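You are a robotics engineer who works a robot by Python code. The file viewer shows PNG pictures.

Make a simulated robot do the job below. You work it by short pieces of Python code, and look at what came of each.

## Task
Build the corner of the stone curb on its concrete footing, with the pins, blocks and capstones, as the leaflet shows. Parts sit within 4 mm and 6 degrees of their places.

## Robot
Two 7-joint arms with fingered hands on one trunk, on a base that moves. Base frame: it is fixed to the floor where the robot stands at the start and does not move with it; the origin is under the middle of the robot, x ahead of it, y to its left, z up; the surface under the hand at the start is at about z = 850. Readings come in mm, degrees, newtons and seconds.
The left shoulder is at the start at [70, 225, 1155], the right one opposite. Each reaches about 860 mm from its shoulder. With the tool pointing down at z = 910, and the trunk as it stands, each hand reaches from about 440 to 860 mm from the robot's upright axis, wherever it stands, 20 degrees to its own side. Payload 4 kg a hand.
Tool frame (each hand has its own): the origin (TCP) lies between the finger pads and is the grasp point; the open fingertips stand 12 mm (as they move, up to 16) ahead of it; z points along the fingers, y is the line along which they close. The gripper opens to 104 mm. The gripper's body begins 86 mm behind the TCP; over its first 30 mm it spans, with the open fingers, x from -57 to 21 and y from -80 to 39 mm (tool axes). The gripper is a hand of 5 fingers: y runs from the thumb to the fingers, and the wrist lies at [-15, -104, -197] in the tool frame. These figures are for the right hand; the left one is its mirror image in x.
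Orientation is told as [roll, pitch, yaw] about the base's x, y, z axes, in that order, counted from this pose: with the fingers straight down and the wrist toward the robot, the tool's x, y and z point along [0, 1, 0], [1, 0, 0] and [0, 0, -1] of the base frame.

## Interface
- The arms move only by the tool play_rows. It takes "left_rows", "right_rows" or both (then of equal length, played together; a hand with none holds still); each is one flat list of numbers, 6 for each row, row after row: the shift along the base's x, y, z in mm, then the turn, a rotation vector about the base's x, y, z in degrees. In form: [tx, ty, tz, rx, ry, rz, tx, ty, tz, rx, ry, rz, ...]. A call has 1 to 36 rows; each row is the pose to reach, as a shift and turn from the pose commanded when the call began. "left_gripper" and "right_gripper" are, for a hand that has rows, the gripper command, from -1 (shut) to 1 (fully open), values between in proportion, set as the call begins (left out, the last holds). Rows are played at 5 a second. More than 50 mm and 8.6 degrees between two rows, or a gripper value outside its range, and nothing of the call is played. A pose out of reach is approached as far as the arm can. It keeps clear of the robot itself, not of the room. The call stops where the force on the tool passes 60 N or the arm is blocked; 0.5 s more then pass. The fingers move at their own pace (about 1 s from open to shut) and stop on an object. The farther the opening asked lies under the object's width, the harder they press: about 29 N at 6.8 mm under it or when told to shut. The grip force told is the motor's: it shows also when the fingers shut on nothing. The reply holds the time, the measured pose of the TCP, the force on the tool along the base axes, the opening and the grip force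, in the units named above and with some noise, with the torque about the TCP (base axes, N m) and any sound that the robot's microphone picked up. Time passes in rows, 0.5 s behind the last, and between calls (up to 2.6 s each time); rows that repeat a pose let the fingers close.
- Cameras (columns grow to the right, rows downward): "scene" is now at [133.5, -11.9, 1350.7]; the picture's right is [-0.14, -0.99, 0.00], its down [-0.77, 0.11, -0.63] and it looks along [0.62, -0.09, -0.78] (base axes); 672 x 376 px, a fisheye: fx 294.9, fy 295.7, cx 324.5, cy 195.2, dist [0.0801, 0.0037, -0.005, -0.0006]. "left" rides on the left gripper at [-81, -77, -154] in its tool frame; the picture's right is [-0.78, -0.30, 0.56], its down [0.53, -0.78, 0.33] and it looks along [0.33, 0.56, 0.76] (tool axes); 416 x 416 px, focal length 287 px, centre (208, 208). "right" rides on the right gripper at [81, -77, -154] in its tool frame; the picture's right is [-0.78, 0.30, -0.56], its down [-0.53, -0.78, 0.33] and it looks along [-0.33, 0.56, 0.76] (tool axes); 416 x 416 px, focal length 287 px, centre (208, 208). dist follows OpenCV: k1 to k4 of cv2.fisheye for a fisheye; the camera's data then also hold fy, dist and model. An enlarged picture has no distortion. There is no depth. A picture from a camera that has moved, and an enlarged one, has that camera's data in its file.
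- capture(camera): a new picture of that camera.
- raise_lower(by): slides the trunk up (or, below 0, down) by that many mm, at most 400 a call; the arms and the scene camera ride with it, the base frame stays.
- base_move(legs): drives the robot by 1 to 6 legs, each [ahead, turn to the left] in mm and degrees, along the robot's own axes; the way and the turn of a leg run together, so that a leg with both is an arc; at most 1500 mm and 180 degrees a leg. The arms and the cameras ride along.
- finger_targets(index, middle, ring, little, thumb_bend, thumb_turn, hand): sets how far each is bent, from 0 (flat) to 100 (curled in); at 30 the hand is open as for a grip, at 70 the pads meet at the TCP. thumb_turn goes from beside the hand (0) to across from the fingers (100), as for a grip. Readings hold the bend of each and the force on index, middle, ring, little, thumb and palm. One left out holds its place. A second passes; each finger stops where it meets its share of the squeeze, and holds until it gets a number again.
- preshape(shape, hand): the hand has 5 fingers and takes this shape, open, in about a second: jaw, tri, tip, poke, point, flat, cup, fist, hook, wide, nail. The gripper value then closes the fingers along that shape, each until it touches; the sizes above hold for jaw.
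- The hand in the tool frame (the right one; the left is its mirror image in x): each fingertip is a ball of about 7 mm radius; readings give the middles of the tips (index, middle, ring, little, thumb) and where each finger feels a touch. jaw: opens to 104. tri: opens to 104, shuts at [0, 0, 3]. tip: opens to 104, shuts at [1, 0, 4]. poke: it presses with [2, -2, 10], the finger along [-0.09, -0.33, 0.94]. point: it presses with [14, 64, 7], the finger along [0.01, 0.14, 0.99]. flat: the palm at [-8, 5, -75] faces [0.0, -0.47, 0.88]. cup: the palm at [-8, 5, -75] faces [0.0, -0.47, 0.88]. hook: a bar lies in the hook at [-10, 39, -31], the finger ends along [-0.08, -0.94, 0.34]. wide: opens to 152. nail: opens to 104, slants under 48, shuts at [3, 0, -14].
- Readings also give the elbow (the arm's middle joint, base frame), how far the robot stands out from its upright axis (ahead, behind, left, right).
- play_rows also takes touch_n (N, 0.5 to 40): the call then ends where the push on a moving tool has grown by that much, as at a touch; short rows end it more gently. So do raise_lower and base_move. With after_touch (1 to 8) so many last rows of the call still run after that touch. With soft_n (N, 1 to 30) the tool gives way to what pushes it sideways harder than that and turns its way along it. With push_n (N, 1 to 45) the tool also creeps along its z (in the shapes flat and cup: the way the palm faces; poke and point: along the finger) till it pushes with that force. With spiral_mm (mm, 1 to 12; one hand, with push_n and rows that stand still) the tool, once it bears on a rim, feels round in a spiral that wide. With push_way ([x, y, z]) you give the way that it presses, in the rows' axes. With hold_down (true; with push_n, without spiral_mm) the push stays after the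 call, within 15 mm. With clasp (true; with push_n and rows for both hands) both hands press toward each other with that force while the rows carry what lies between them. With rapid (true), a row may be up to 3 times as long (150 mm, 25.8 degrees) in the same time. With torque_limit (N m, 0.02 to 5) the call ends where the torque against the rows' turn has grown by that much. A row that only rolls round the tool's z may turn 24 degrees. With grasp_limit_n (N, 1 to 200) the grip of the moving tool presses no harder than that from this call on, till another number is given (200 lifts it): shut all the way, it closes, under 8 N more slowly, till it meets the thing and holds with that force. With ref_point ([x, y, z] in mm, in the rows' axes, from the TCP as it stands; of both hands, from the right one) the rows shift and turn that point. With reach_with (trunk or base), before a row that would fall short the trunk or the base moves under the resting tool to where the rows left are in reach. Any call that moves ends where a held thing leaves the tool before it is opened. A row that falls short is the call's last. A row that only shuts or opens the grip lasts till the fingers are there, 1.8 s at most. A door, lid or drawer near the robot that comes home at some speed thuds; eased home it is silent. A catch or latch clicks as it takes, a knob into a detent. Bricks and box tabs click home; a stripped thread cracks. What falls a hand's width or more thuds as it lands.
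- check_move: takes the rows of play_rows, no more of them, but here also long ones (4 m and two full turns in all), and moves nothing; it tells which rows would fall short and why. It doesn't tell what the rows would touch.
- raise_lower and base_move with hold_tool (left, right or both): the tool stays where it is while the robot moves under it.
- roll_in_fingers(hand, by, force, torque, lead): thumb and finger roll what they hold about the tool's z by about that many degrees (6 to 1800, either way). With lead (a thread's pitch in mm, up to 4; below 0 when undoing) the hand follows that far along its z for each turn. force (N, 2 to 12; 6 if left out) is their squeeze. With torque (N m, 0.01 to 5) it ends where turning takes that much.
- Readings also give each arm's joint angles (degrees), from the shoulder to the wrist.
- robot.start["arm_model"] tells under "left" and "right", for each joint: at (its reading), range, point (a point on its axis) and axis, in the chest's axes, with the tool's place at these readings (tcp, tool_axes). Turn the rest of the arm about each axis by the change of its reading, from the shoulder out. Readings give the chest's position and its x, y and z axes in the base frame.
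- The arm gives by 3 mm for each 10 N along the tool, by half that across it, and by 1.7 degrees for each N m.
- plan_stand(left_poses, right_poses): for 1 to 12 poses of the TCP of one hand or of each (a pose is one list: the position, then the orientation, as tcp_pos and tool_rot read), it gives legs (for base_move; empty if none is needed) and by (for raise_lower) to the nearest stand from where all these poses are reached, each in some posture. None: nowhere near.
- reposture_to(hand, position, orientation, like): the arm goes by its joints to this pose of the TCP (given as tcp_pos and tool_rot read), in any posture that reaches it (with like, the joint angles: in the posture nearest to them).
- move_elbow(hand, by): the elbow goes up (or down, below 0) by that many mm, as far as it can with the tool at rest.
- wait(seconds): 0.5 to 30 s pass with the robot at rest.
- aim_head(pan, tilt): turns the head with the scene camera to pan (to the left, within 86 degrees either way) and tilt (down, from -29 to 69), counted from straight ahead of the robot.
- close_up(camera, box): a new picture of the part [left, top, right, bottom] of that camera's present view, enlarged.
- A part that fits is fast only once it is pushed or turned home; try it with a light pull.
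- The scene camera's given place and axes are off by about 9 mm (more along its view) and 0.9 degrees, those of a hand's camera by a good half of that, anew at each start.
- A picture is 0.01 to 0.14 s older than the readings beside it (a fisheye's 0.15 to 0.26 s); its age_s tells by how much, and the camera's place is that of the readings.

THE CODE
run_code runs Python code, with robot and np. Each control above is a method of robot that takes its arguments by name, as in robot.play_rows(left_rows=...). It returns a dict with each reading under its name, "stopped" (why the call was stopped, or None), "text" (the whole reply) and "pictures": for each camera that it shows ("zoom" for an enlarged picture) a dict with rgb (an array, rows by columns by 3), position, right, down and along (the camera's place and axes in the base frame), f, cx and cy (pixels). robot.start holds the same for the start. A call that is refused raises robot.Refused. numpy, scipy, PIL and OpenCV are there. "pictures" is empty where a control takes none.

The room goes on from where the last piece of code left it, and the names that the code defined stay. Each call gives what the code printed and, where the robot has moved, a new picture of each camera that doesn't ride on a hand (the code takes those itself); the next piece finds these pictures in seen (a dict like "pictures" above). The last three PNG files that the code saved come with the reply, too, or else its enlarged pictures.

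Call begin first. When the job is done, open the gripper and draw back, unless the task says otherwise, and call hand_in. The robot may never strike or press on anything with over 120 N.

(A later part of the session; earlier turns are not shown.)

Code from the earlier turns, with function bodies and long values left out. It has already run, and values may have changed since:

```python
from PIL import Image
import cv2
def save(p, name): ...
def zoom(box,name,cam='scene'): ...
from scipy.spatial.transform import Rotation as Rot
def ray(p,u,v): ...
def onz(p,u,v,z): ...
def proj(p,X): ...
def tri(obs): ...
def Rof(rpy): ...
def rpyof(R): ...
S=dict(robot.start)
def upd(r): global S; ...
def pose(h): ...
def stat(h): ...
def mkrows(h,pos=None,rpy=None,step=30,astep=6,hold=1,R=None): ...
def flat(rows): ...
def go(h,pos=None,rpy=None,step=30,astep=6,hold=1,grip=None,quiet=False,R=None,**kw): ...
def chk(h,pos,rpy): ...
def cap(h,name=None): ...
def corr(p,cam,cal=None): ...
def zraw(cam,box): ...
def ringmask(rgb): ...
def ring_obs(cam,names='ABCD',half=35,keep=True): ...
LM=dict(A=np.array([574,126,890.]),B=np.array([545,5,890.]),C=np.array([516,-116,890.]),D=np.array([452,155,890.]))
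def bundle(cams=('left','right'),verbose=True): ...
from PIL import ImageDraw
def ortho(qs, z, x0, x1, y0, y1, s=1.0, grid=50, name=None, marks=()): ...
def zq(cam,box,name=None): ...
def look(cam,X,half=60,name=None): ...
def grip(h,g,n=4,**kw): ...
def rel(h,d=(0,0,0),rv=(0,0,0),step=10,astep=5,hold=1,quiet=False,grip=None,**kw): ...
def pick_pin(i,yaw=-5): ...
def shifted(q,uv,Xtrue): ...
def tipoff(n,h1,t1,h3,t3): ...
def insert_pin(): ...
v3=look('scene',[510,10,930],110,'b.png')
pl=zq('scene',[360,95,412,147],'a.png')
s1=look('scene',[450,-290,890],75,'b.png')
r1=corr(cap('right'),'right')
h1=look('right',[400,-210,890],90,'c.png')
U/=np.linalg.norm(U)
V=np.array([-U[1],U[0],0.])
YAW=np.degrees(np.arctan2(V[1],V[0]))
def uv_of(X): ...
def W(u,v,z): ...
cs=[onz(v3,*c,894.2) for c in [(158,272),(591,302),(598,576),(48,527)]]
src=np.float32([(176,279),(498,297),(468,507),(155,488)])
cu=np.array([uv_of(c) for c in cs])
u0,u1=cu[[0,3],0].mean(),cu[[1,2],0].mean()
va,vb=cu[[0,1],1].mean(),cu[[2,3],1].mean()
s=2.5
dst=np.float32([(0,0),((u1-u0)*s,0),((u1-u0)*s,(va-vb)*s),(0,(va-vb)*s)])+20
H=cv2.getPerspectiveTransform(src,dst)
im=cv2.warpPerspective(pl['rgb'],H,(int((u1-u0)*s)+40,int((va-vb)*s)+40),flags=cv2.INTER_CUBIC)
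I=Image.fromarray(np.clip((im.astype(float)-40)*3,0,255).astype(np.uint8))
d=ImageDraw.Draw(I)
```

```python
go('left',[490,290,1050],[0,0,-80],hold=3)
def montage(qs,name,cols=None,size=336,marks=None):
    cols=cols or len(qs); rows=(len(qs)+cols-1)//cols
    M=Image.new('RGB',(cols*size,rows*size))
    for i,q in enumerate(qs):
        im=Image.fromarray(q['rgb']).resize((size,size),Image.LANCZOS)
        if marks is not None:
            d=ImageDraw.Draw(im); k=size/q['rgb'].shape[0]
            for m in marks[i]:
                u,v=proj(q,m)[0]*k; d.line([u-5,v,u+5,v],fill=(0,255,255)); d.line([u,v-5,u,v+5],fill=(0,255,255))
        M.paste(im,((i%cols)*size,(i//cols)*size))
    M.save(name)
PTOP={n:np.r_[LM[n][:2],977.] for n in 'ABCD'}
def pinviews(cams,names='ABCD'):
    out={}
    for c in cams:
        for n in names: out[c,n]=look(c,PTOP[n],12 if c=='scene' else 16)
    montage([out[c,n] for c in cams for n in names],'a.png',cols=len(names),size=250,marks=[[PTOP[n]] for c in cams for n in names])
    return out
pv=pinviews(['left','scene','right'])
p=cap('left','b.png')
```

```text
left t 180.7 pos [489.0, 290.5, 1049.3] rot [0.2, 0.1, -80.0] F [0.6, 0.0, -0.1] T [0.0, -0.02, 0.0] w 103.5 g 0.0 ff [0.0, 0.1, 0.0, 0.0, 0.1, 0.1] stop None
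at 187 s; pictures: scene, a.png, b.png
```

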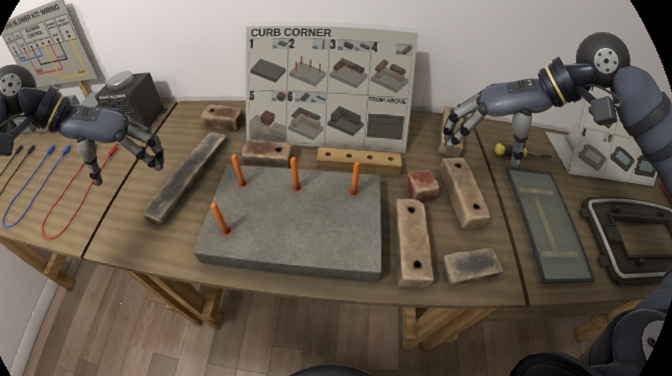

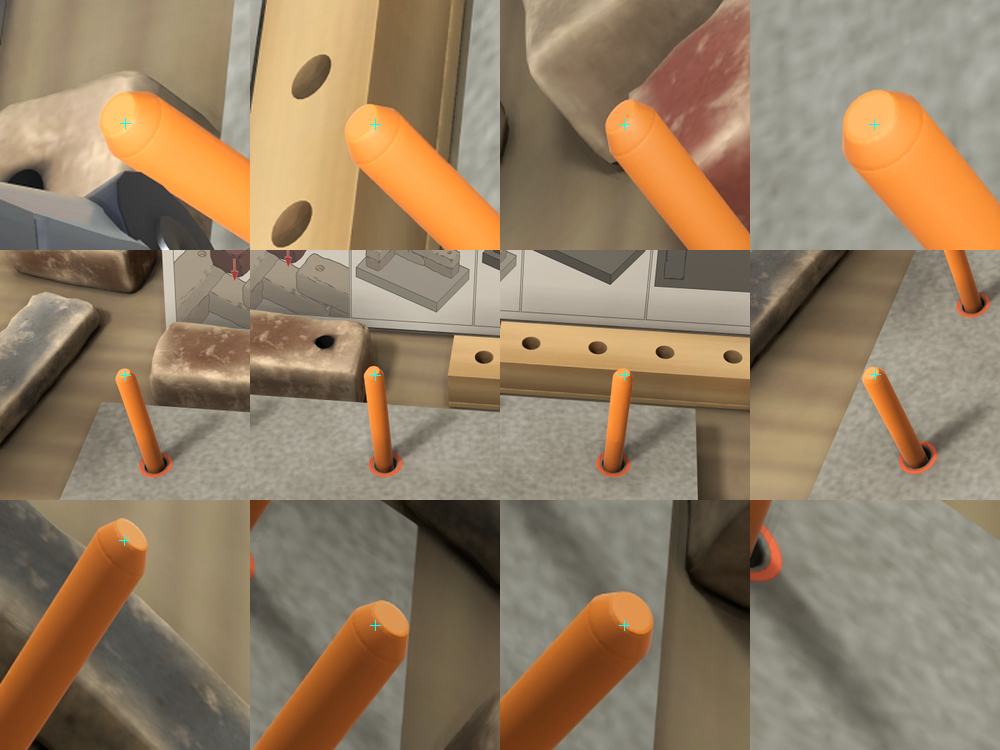

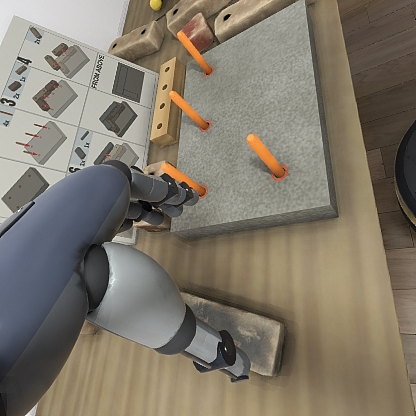

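```python
def mt(q,u,v,size): k=q['rgb'].shape[0]/size; return (q,u*k,v*k)
for n,o in dict(A=[('left',119,116),('scene',124,123),('right',131,35)],B=[('left',114,121),('scene',123,123),('right',142,118)],C=[('left',123,117),('scene',124,123),('right',131,112)],D=[('left',120,116),('scene',122,123)]).items():
    X,e=tri([mt(pv[c,n],u,v,250) for c,u,v in o]); print(n,X,X-LM[n],np.round(e,1)); PTOP[n]=X
def findhole(cam,X,half=None,thr=45,tol=15,show=None):
    half=half or (30 if cam=='scene' else 35)
    q=look(cam,X,half)
    g=cv2.GaussianBlur(q['rgb'].max(2),(0,0),1.0)
    m=(g<thr).astype(np.uint8)
    cs,_=cv2.findContours(m,cv2.RETR_EXTERNAL,cv2.CHAIN_APPROX_NONE)
    best=None
    for c in cs:
        if len(c)<50 or len(c)>900: continue
        Pp=np.array([onz(q,x+.5,y+.5,X[2]) for x,y in c[:,0,:]])[:,:2]
        s=np.linalg.lstsq(np.c_[2*Pp,np.ones(len(Pp))],(Pp**2).sum(1),rcond=None)[0]
        rad=np.sqrt(s[2]+s[:2]@s[:2]); e=np.std(np.linalg.norm(Pp-s[:2],axis=1))
        if 5<rad<10.5 and e<0.9 and np.linalg.norm(s[:2]-X[:2])<tol:
            if best is None or e<best[2]: best=(s[:2],rad,e)
    if show is not None: show.append((q,[] if best is None else [np.r_[best[0],X[2]]]))
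    if best is None: print(cam,'no hole'); return None
    Y=np.r_[best[0],X[2]]; print(cam,Y,'r %.2f e %.2f'%best[1:])
    return (q,*proj(q,Y)[0])
def showm(sh,name='a.png',cols=None,size=300): montage([s[0] for s in sh],name,cols=cols,size=size,marks=[s[1] for s in sh])
go('right',[496,-420,1010],[0,0,85],hold=3)
sh=[];HL2=[]
for X in ([556,-378,893.5],[436.5,-369,893.5]):
    o=[findhole(c,np.array(X),show=sh) for c in ('scene','right')]
    o=[x for x in o if x]
    if len(o)>1: print(tri(o))
showm(sh)
p=cap('right','b.png')
```

```text
A [568.95 119.27 978.89] [-0.07 -0.07 84.7 ] [0.4 0.6 0.5]
B [541.39   3.55 979.05] [ 1.18  0.65 84.87] [0.5 1.  1.1]
C [ 511.21 -113.04  979.21] [-0.48  0.79 85.02] [0.5 0.2 0.3]
D [451.8  148.92 979.85] [-0.73  0.92 85.67] [0.2 0.2]
right t 191.3 pos [494.0, -420.6, 1009.0] rot [0.1, 0.1, 85.2] F [0.3, 0.3, -1.1] T [-0.02, 0.0, 0.01] w 97.9 g 0.1 ff [0.0, 0.0, 0.0, 0.0, 0.0, 0.0] stop None
scene [ 556.14 -378.92  893.5 ] r 6.64 e 0.21
right [ 556.53 -378.5   893.5 ] r 6.91 e 0.13
(array([ 556.13, -378.71,  893.82]), [0.2047557927353768, 0.20475579273535524])
scene [ 436.47 -368.76  893.5 ] r 6.82 e 0.24
right [ 436.66 -367.9   893.5 ] r 6.98 e 0.17
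(array([ 436.36, -368.27,  894.08]), [0.24638389291694449, 0.24638389291695872])
at 194 s; pictures: scene, a.png, b.png
```

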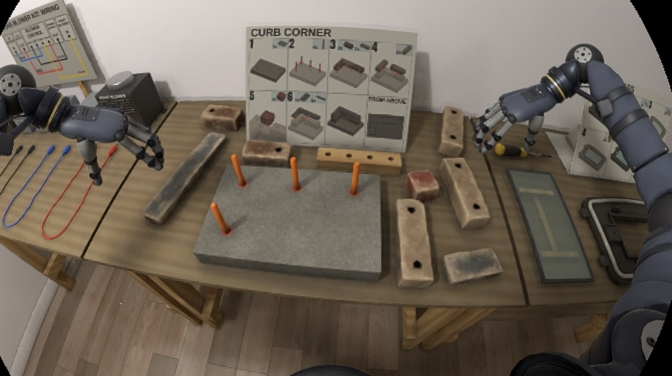

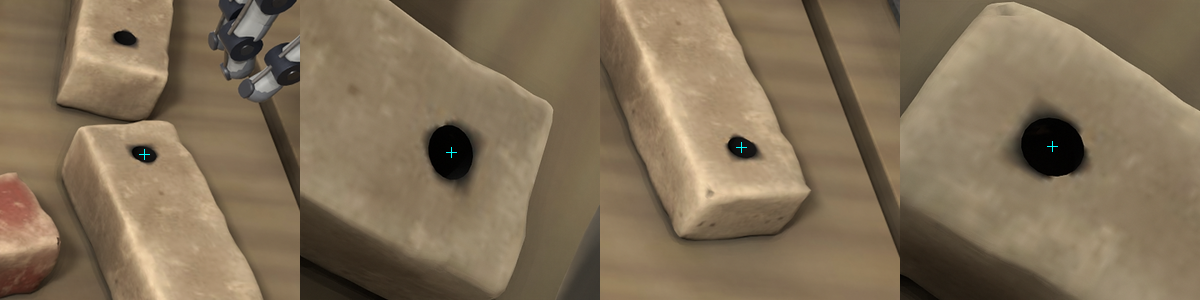

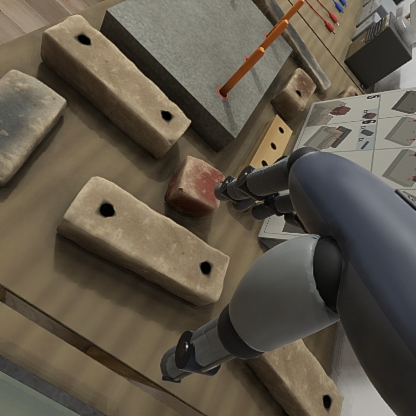

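```python
def hand_xy(center,yaw,ox=-3):
    xh=Rof([0,0,yaw])[:,0]; return (np.r_[center[:2],0]-ox*xh)[:2]
c=np.array([496.3,-373.5]); yaw=85.0
xy=hand_xy(c,yaw)
go('right',[*xy,925],[0,0,yaw],hold=2,grip=0.6,step=20,grasp_limit_n=200)
r=go('right',[*xy,873],[0,0,yaw],hold=1,step=6,touch_n=4)
r=upd(robot.wait(seconds=0.5)); F0=np.array(S['right_mean force']); print(F0)
p=cap('right','a.png')
```

```text
right t 197.9 pos [494.0, -371.6, 926.2] rot [-0.3, -0.1, 85.3] F [0.6, 0.4, -0.6] T [-0.01, 0.03, 0.02] w 84.3 g 0.0 ff [0.0, 0.1, 0.0, 0.0, 0.0, 0.1] stop None
right t 200.4 pos [493.2, -375.0, 872.4] rot [0.1, -0.1, 84.9] F [0.2, 0.4, -0.5] T [0.01, -0.01, 0.02] w 82.2 g 0.0 ff [0.0, 0.1, 0.1, 0.1, 0.0, 0.1] stop None
[ 0.2   0.1  -0.15]
at 201 s; pictures: scene, a.png
```

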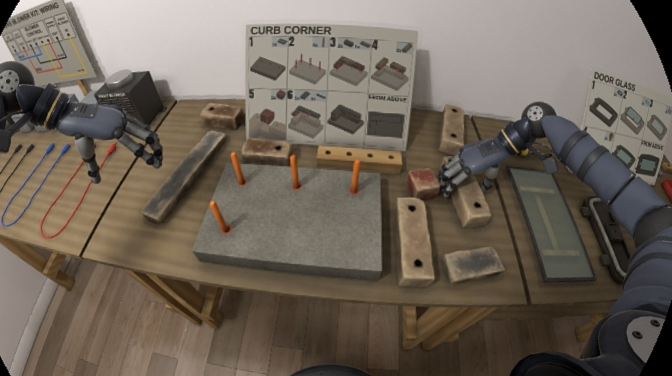

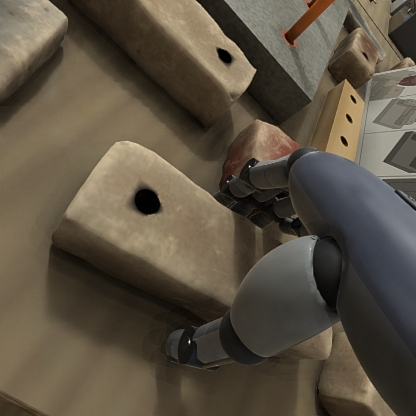

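```python
rel('right',(0,1.5,0),hold=0,quiet=True)
r=grip('right',-1,n=6); stat('right'); print(S['right_fingertips'],S['right_touch'])
rel('right',(0,0,25),step=5,hold=4)
print(S['right_mean force'],S['right_fingertips'],S['right_touch'])
P,R=pose('right')
sh=[]
for sx in (57,-63):
    X=P+R@np.array([sx,0,-21.5])
    o=[findhole(c,X,show=sh) for c in ('scene','right')]
    o=[x for x in o if x]
    if len(o)>1: X,e=tri(o); print(X,e,R.T@(X-P))
showm(sh)
p=cap('right','b.png')
```

```text
right t 203.7 pos [494.6, -372.4, 874.1] rot [0.1, 0.2, 85.1] F [1.1, 0.1, 1.3] T [-0.06, -0.04, 0.2] w 45.7 g 28.6 ff [14.6, 7.8, 3.9, 3.5, 29.4, 0.1] stop None
[[5.1, 31.8, 4.1], [-11.4, 33.4, 3.8], [-26.3, 33.9, -0.1], [-42.8, 31.6, -12.5], [0.2, -34.8, 3.2]] [[5.9, 27.9, 3.7], [-10.6, 27.4, 4.2], [-26.7, 27.9, 0.5], [-42.0, 28.0, -12.3], [-0.9, -30.4, 2.6]]
right t 206.2 pos [492.7, -372.5, 897.9] rot [0.1, 0.0, 84.7] F [0.4, -0.6, -10.3] T [0.02, 0.03, 0.02] w 45.4 g 28.9 ff [14.7, 7.6, 3.8, 2.8, 28.9, 0.1] stop None
[-0.28, -0.18, -10.09] [[5.1, 31.8, 4.1], [-11.4, 33.4, 3.8], [-27.8, 33.1, 0.1], [-42.8, 31.6, -12.5], [0.8, -34.8, 2.7]] [[5.8, 28.2, 3.6], [-10.6, 28.2, 4.5], [-28.3, 27.4, -0.1], [-42.2, 27.5, -12.2], [0.9, -29.7, 3.2]]
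scene [ 435.02 -365.91  919.5 ] r 6.81 e 0.22
right [ 434.69 -369.27  919.5 ] r 6.83 e 0.13
[ 435.82 -367.75  917.25] [0.6192209063474543, 0.6192209063473786] [ 57.11  -0.52 -19.25]
scene no hole
right no hole
at 206 s; pictures: scene, a.png, b.png
```

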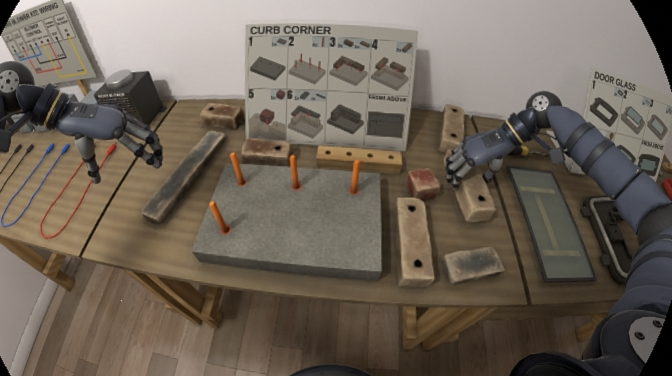

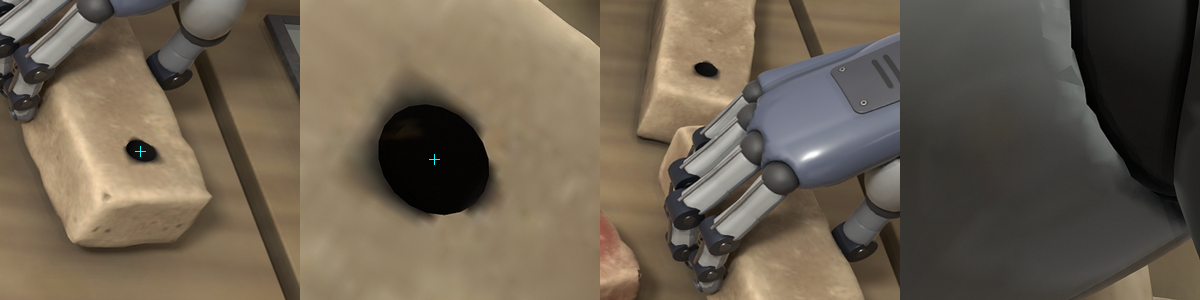

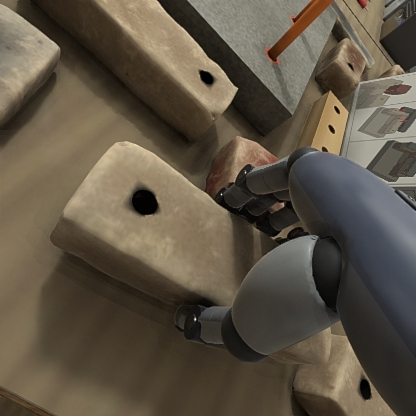

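```python
rel('right',(0,0,145),step=18,hold=0)
c=(LM['A']+LM['B'])/2; xy=hand_xy(c,YAW)
print(chk('right',[*xy,1040],[0,0,YAW]))
go('right',[*xy,1040],[0,0,YAW],step=20,astep=4,hold=1)
go('right',[*xy,1020],[0,0,YAW],step=10,hold=4)
print(S['right_mean force'],S['right_fingertips'])
def inhand(h,pts,cams=('scene','right','left'),name='a.png'):
    P,R=pose(h); sh=[]; out=[]
    for pt in pts:
        X=P+R@np.array(pt,float)
        o=[findhole(c,X,show=sh) for c in cams]
        o=[x for x in o if x]
        if len(o)>1:
            X,e=tri(o); print('  ->',X,np.round(e,1),'tool',R.T@(X-P),'uv',uv_of(X)); out.append(X)
        else: out.append(o[0] if o else None)
    showm(sh,name,cols=len(cams)); return out
hs=inhand('right',[(57,-0.5,-19.5),(-63,-0.5,-19.5)])
p=cap('left','b.png')
```

```text
right t 208.5 pos [494.8, -372.8, 1041.5] rot [0.1, 0.0, 84.6] F [0.0, 0.3, -10.0] T [0.02, 0.02, -0.02] w 44.8 g 29.4 ff [14.0, 8.1, 4.2, 3.3, 29.6, 0.1] stop None
every row is in reach
right fingertips at the last pose, as now bent (base frame): [[587.0, 62.0, 1037.0], [584.0, 45.0, 1037.0], [580.0, 29.0, 1041.0], [575.0, 14.0, 1053.0], [520.0, 71.0, 1038.0]]
right t 214.2 pos [554.8, 63.6, 1040.7] rot [0.0, -0.1, -13.5] F [0.1, -0.4, -10.2] T [0.02, -0.02, 0.01] w 44.7 g 29.0 ff [14.9, 7.3, 3.2, 2.6, 28.2, 0.0] stop None
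right t 216.3 pos [555.5, 64.9, 1021.1] rot [-0.1, 0.1, -14.0] F [-0.4, -0.4, -10.0] T [-0.01, -0.03, -0.01] w 44.5 g 28.9 ff [15.4, 7.4, 2.7, 2.1, 27.8, 0.1] stop None
[-0.02, -0.21, -10.21] [[5.1, 31.8, 4.1], [-10.8, 31.8, 3.3], [-27.0, 32.2, 0.3], [-43.0, 31.3, -11.1], [1.3, -35.1, 3.0]]
scene [ 567.29  121.   1040.5 ] r 6.61 e 0.20
right [ 569.51  122.08 1040.5 ] r 6.91 e 0.11
left [ 567.62  123.7  1040.5 ] r 6.53 e 0.19
  -> [ 569.76  121.54 1038.86] [0.2 0.5 0.4] tool [ 58.37   0.1  -17.86] uv [-2.3   0.19]
scene [ 538.98    5.07 1040.71] r 7.49 e 0.30
right no hole
left no hole
at 216 s; pictures: scene, a.png, b.png
```

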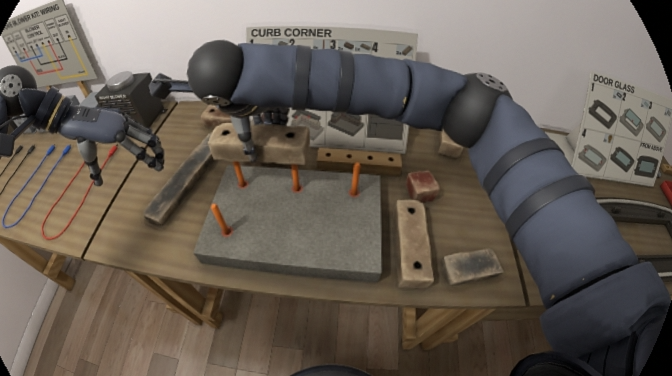

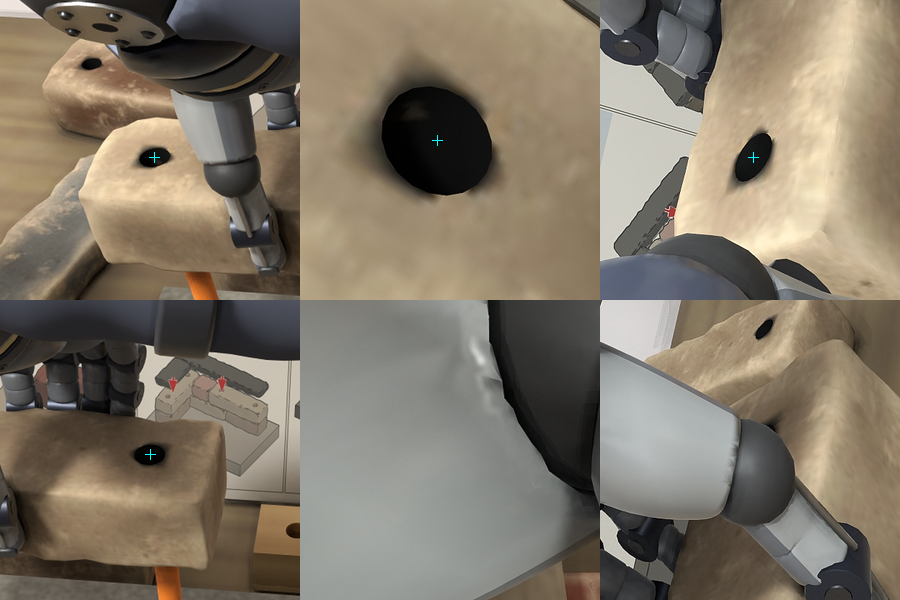

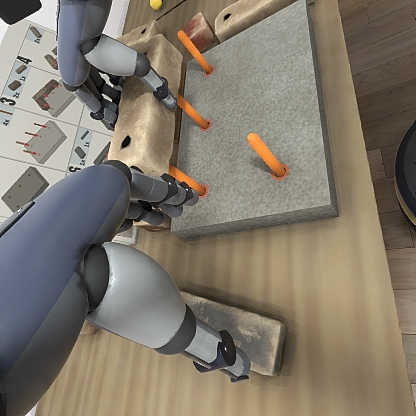

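```python
go('left',[470,270,1100],[0,0,-55],hold=3)
hs=inhand('right',[(58,0,-18),(-62,0,-18)])
p=cap('left','b.png')
```

```text
left t 218.8 pos [469.8, 270.0, 1100.1] rot [-0.2, -0.1, -55.2] F [0.3, -0.2, -0.6] T [0.01, 0.0, 0.0] w 103.5 g 0.0 ff [0.0, 0.0, 0.0, 0.0, 0.0, 0.1] stop None
scene [ 569.85  121.16 1039.  ] r 6.63 e 0.21
right [ 570.02  121.62 1039.  ] r 6.95 e 0.09
left [ 568.9   120.93 1039.  ] r 6.60 e 0.17
  -> [ 569.63  121.17 1038.95] [0.2 0.6 0.7] tool [ 58.11   0.13 -17.95] uv [-1.92  0.15]
scene [ 539.88    5.14 1039.21] r 7.51 e 0.31
right no hole
left [ 538.17    1.84 1039.21] r 7.43 e 0.31
  -> [ 536.17    5.14 1041.97] [0.3 0.3] tool [-62.57  -4.26 -20.75] uv [118.74  -4.63]
at 219 s; pictures: scene, a.png, b.png
```

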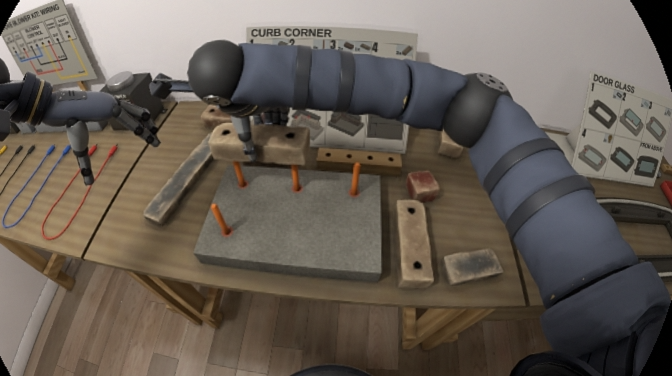

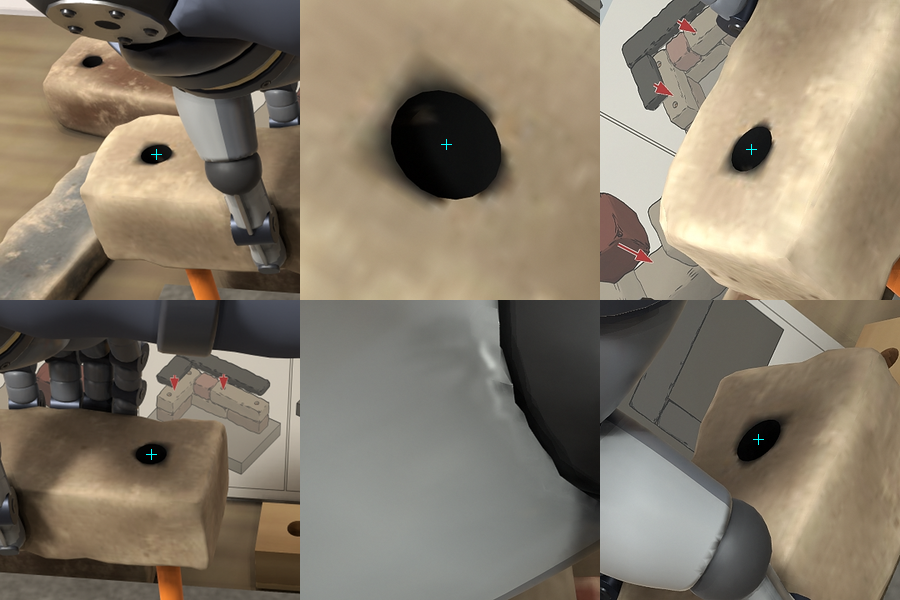

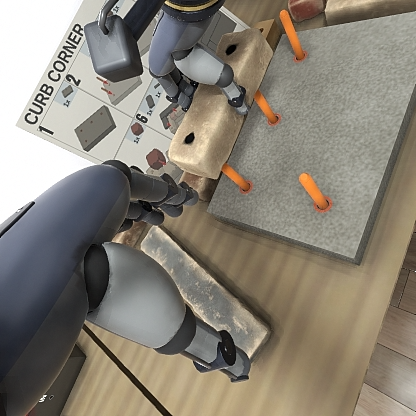

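```python
P,R=pose('right')
for thr in (30,20):
  sh=[]
  for pt in [(58,0,-18),(-62,0,-18)]:
    X=P+R@np.array(pt,float)
    o=[findhole(c,X,show=sh,thr=thr,half=18) for c in ('scene','left')]
    o=[x for x in o if x]
    if len(o)>1:
        X,e=tri(o); print('  ->',X,np.round(e,1),'tool',R.T@(X-P),'uv',uv_of(X))
for s_ in sh: s_[0]['rgb']=np.clip(255*(s_[0]['rgb']/255.)**0.5,0,255).astype(np.uint8)
showm(sh,cols=2,size=500)
```

```text
scene no hole
left [ 568.91  120.83 1039.  ] r 6.58 e 0.21
scene [ 539.9     5.3  1039.21] r 7.05 e 0.14
left [ 538.2     2.   1039.21] r 7.05 e 0.10
  -> [ 536.19    5.31 1041.97] [0.2 0.2] tool [-62.41  -4.28 -20.75] uv [118.58  -4.65]
scene no hole
left no hole
scene [ 539.87    5.35 1039.21] r 6.82 e 0.11
left [ 538.2     2.03 1039.21] r 6.91 e 0.07
  -> [ 536.18    5.35 1041.97] [0.2 0.2] tool [-62.37  -4.3  -20.75] uv [118.54  -4.67]
at 219 s; pictures: a.png
```

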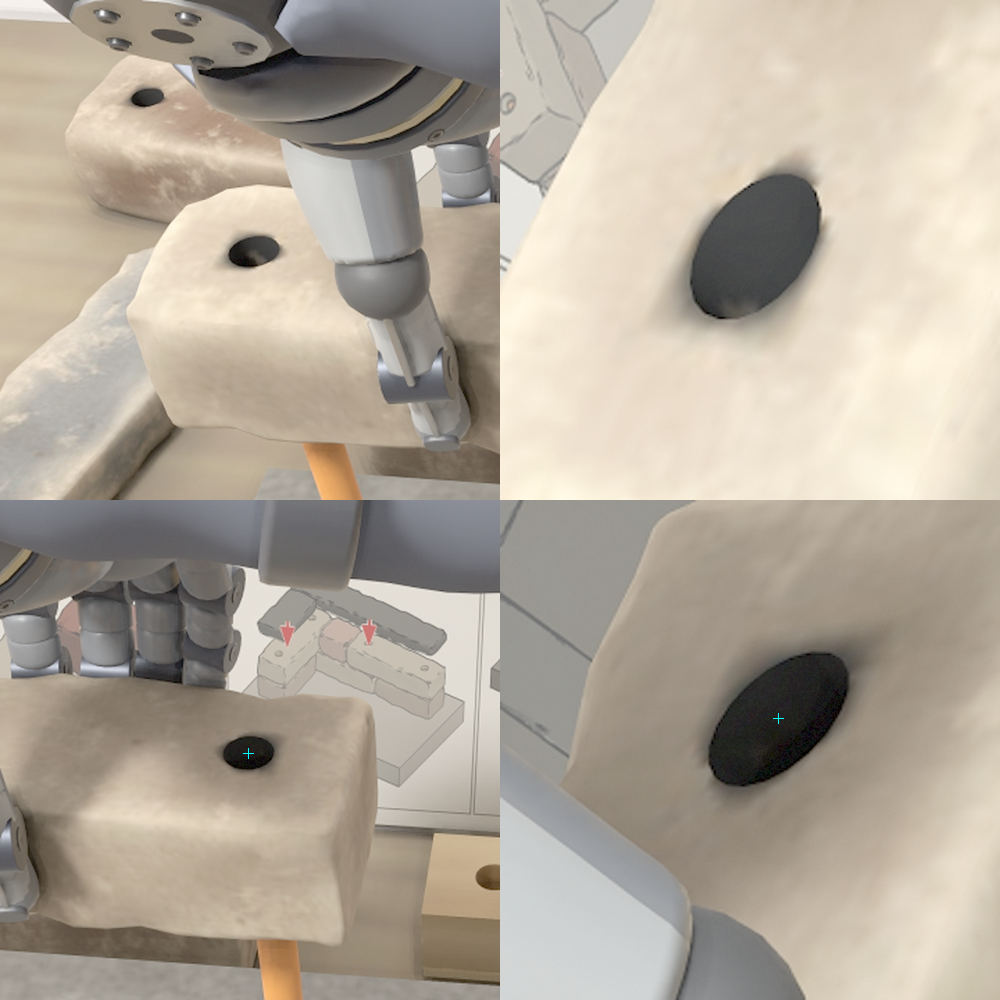

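```python
def align(h,H1,H2,T1,T2,dz=0,roll=0,**kw):
    # move so that held points H1,H2 go over T1,T2 (level), same mean height + dz
    P,R=pose(h)
    a=(H2-H1)/np.linalg.norm(H2-H1); b=np.r_[(T2-T1)[:2],0]; b/=np.linalg.norm(b)
    ax=np.cross(a,b); Q=Rot.from_rotvec(ax/np.linalg.norm(ax)*np.arcsin(np.linalg.norm(ax)))
    Q=Rot.from_rotvec(b*np.radians(roll))*Q
    m=(H1+H2)/2; t=np.r_[((T1+T2)/2)[:2],m[2]+dz]
    Pn=t+Q.apply(P-m); rv=Q.as_rotvec(degrees=True)
    print('shift',Pn-P,'turn',rv)
    return rel(h,Pn-P,rv,step=5,astep=1.5,hold=3,**kw)
align('right',np.array([569.6,121.2,1039.1]),np.array([536.4,5.3,1041.8]),PTOP['A'],PTOP['B'],dz=-8)
hs=inhand('right',[(58,0,-18),(-62,-4,-20.5)])
P,R=pose('right')
vl=look('left',P+R@np.array([70,-10,15]),80,'b.png')
vs=look('scene',P+R@np.array([0,-10,15]),65,'c.png')
```

```text
shift [ 2.19 -1.31 -7.95] turn [ 1.25 -0.3   2.59]
right t 220.0 pos [558.0, 63.0, 1011.7] rot [1.4, 0.4, -11.3] F [0.1, -0.8, -10.2] T [0.03, -0.04, 0.03] w 44.4 g 29.3 ff [14.4, 7.4, 3.4, 3.4, 28.7, 0.0] stop None
scene [ 570.86  119.7  1031.11] r 6.71 e 0.20
right [ 570.09  120.59 1031.11] r 6.87 e 0.08
left [ 569.54  118.37 1031.11] r 6.60 e 0.19
  -> [ 569.29  119.72 1032.04] [0.5 1.2 0.9] tool [ 58.31  -0.18 -18.92] uv [-0.43  0.17]
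scene [ 543.45    1.84 1030.71] r 7.50 e 0.32
right no hole
left [ 542.12    0.43 1030.71] r 7.41 e 0.38
  -> [ 541.32    1.89 1032.13] [0.3 0.3] tool [-62.68  -4.53 -21.94] uv [120.67   1.14]
at 220 s; pictures: scene, a.png, b.png, c.png
```

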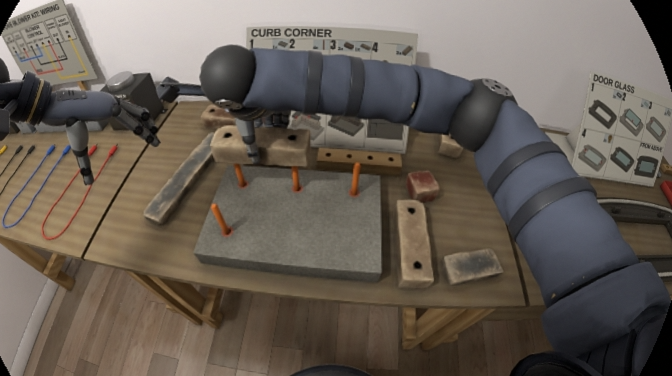

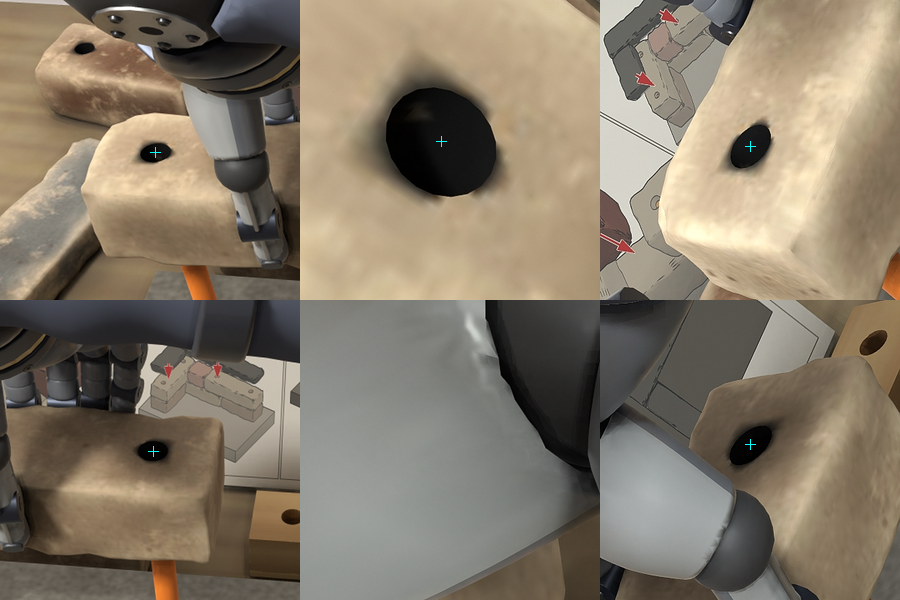

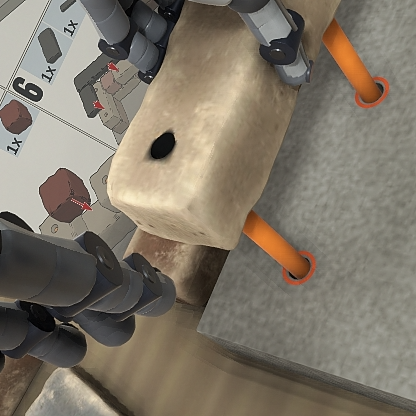

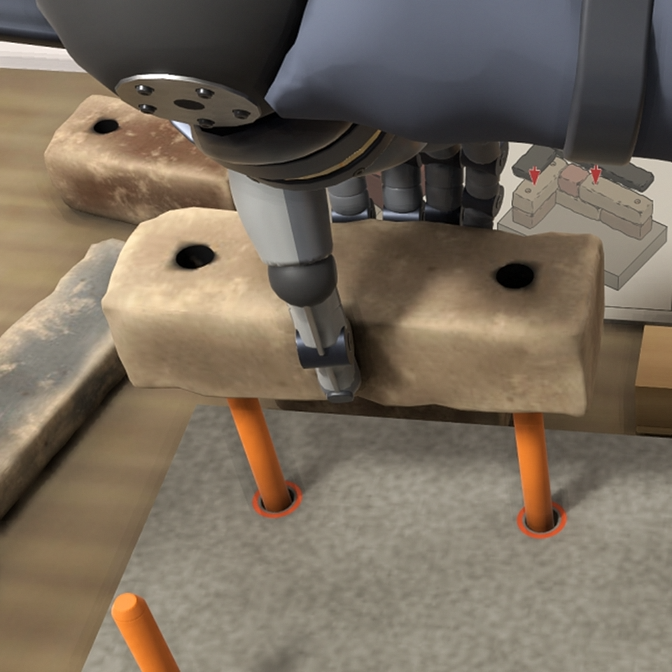

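```python
def box_edges(c,yaw_u,L,Wd,z0,z1):
    a=np.array([np.cos(np.radians(yaw_u)),np.sin(np.radians(yaw_u)),0]); b=np.array([-a[1],a[0],0])
    c=np.r_[c[:2],0]
    Pp={(i,j,k):c+i*a*L/2+j*b*Wd/2+np.array([0,0,(z0,z1)[k]]) for i in(-1,1) for j in(-1,1) for k in(0,1)}
    E=[]
    for (i,j,k),X in Pp.items():
        if i==-1:E.append((X,Pp[1,j,k]))
        if j==-1:E.append((X,Pp[i,1,k]))
        if k==0:E.append((X,Pp[i,j,1]))
    return E
def overlay(q,E,name=None,k=2,col=(0,255,255)):
    im=Image.fromarray(q['rgb']); k=900/im.size[0] if k is None else k
    im=im.resize((int(im.size[0]*k),int(im.size[1]*k)),Image.LANCZOS); d=ImageDraw.Draw(im)
    for a,b in E:
        uv=proj(q,np.linspace(a,b,8))*k; d.line([tuple(x) for x in uv],fill=col,width=1)
    if name: im.save(name)
    return im
E=box_edges((hs[0]+hs[1])/2,YAW+90,178,58,1032.5-44,1032.5)
overlay(vl,E,'a.png',None);overlay(vs,E,'b.png',None)
vr=look('right',P+R@np.array([50,-10,0]),130); overlay(vr,E,'c.png',None);
```

```text
at 220 s; pictures: a.png, b.png, c.png
```

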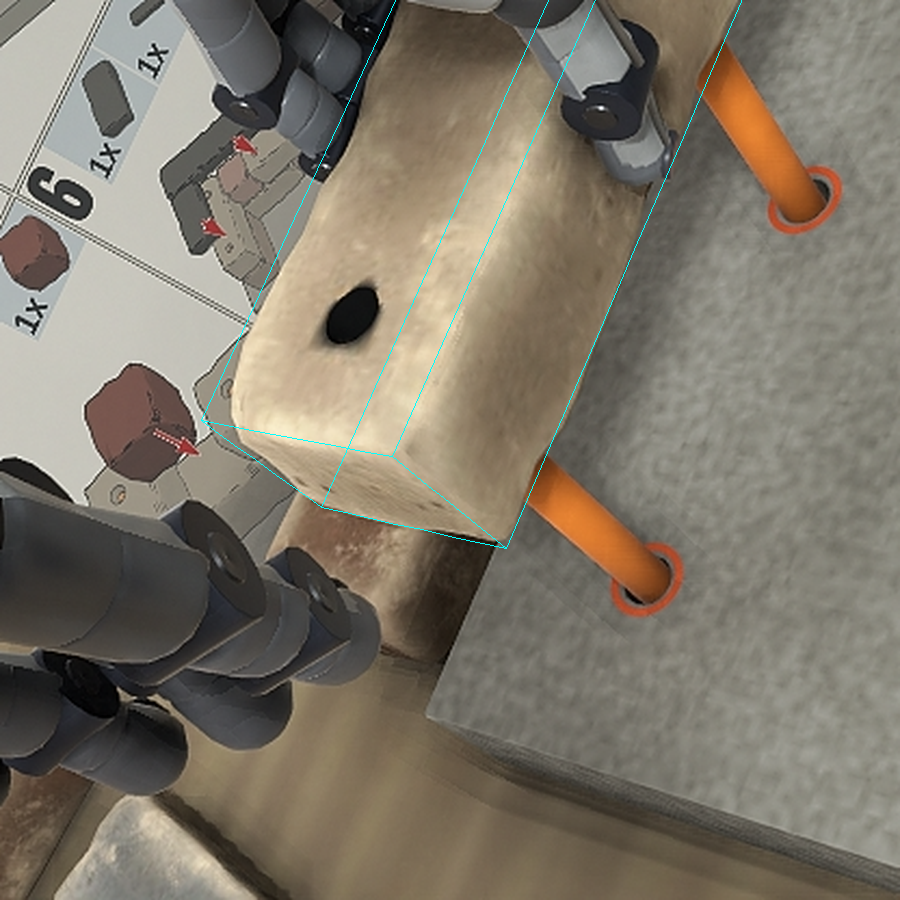

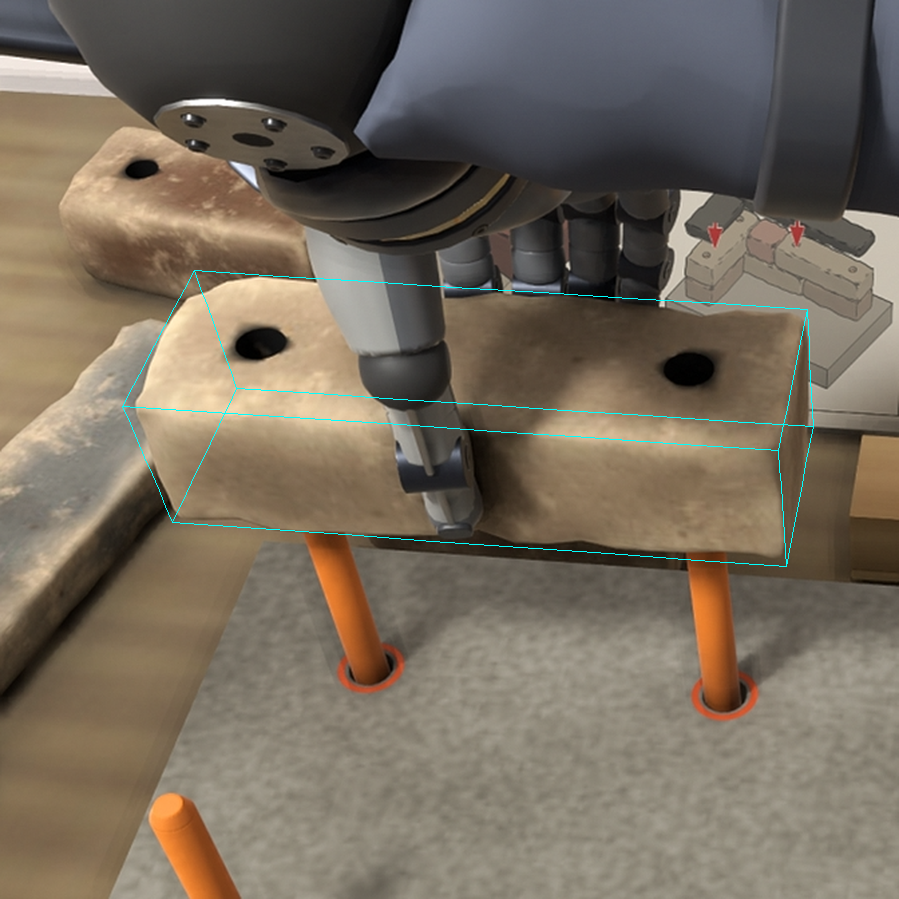

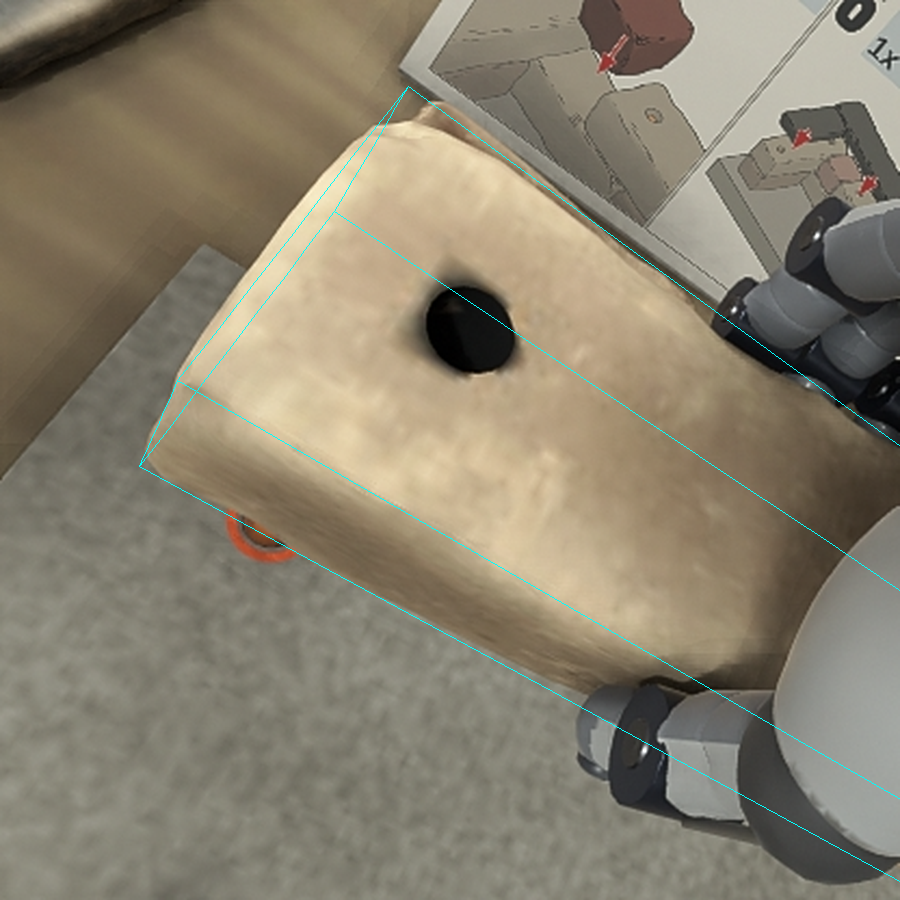

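```python
r=rel('right',(0,0.6,-26),step=2,hold=2,touch_n=6)
print(S.get('right_mean force'))
```

```text
right t 223.4 pos [556.9, 64.0, 986.5] rot [1.4, 0.4, -11.3] F [1.1, -0.3, -10.4] T [0.01, 0.0, -0.02] w 44.5 g 28.6 ff [14.1, 7.5, 4.1, 3.7, 29.3, 0.0] stop None
[-0.33, -0.01, -10.2]
at 223 s; pictures: scene
```

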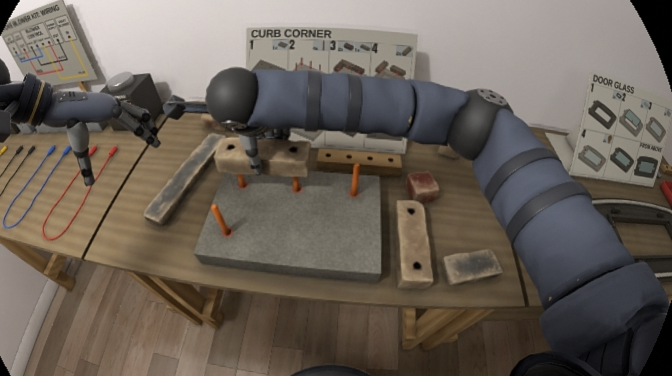

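```python
r=rel('right',(0,0,-55),step=4,hold=1,touch_n=7)
if not r['stopped']:
    r=rel('right',(0,0,-22),step=2,hold=1,touch_n=7)
upd(robot.wait(seconds=0.5)); print(S['right_mean force'])
P,R=pose('right')
vs=look('scene',P+R@np.array([0,-10,0]),60,'a.png')
```

```text
right t 226.8 pos [556.3, 64.3, 931.3] rot [1.4, 0.4, -11.3] F [-0.6, -0.3, -10.2] T [0.0, -0.04, 0.01] w 44.4 g 28.8 ff [14.1, 7.5, 4.0, 3.6, 29.4, 0.0] stop None
right t 229.3 pos [556.9, 62.7, 919.6] rot [1.3, 0.4, -11.4] F [-1.0, -1.6, -7.0] T [0.02, 0.02, -0.03] w 44.4 g 29.0 ff [13.8, 7.7, 4.1, 3.4, 29.7, 0.0] stop stopped in row 10 (right hand): the force on the tool changed by as much as was asked; the commanded pose now lies on the row's line, as far along as the tool got
[-1.44, -0.4, -6.82]
at 230 s; pictures: scene, a.png
```

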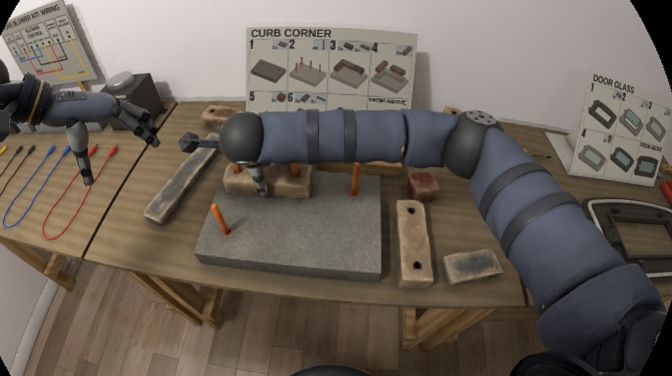

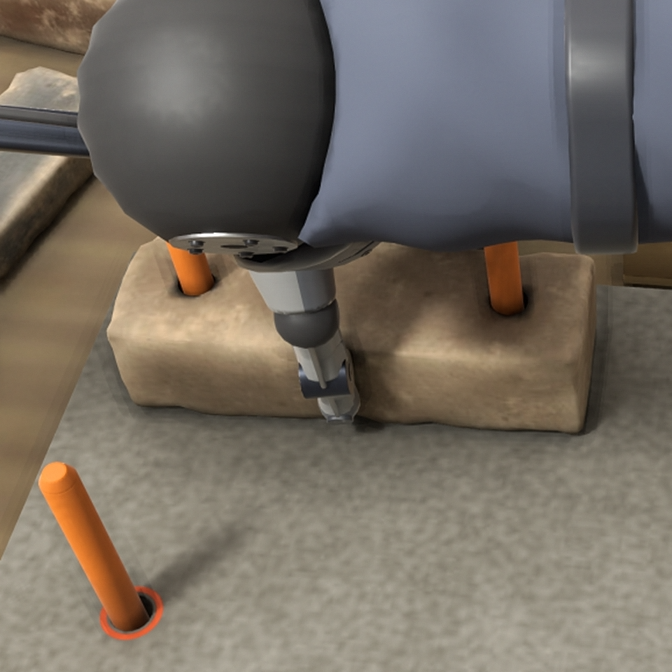

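```python
r=rel('right',(0,0,-2.5),step=1,hold=3); print(S['right_mean force'])
grip('right',0.5,n=4); stat('right')
rel('right',(0,0,110),step=12,hold=0)
go('right',[500,-250,1060],[0,0,20],step=30,hold=1)
go('left',[590,120,1060],[0,0,-40],step=25,hold=3)
p=cap('left','a.png')
vs=look('scene',[720,120,890],60,'b.png')
```

```text
right t 231.0 pos [557.1, 62.6, 919.5] rot [1.2, 0.3, -11.4] F [2.4, 2.3, -2.1] T [-0.04, 0.04, -0.02] w 44.5 g 28.4 ff [14.9, 8.4, 4.3, 2.3, 28.7, 0.0] stop None
[1.26, 1.17, -2.92]
right t 234.2 pos [555.7, 62.5, 919.7] rot [1.2, 0.4, -11.3] F [0.0, 0.4, 0.4] T [-0.01, 0.02, 0.02] w 78.3 g 0.0 ff [0.0, 0.0, 0.0, 0.0, 0.0, 0.0] stop None
right t 236.6 pos [556.5, 63.0, 1026.9] rot [1.1, 0.4, -11.3] F [-0.9, -0.2, -0.7] T [0.02, -0.01, 0.01] w 78.3 g 0.0 ff [0.0, 0.0, 0.0, 0.0, 0.0, 0.1] stop None
right t 239.3 pos [501.1, -250.9, 1058.7] rot [0.2, -0.4, 20.0] F [0.5, -0.1, -0.3] T [0.0, -0.02, -0.02] w 78.3 g 0.0 ff [0.0, 0.0, 0.0, 0.0, 0.0, 0.0] stop None
left t 242.5 pos [589.4, 119.5, 1058.0] rot [0.0, -0.2, -40.3] F [-0.3, 0.4, -0.7] T [0.04, 0.02, 0.01] w 103.5 g 0.0 ff [0.0, 0.0, 0.0, 0.0, 0.0, 0.1] stop None
at 242 s; pictures: scene, a.png, b.png
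```

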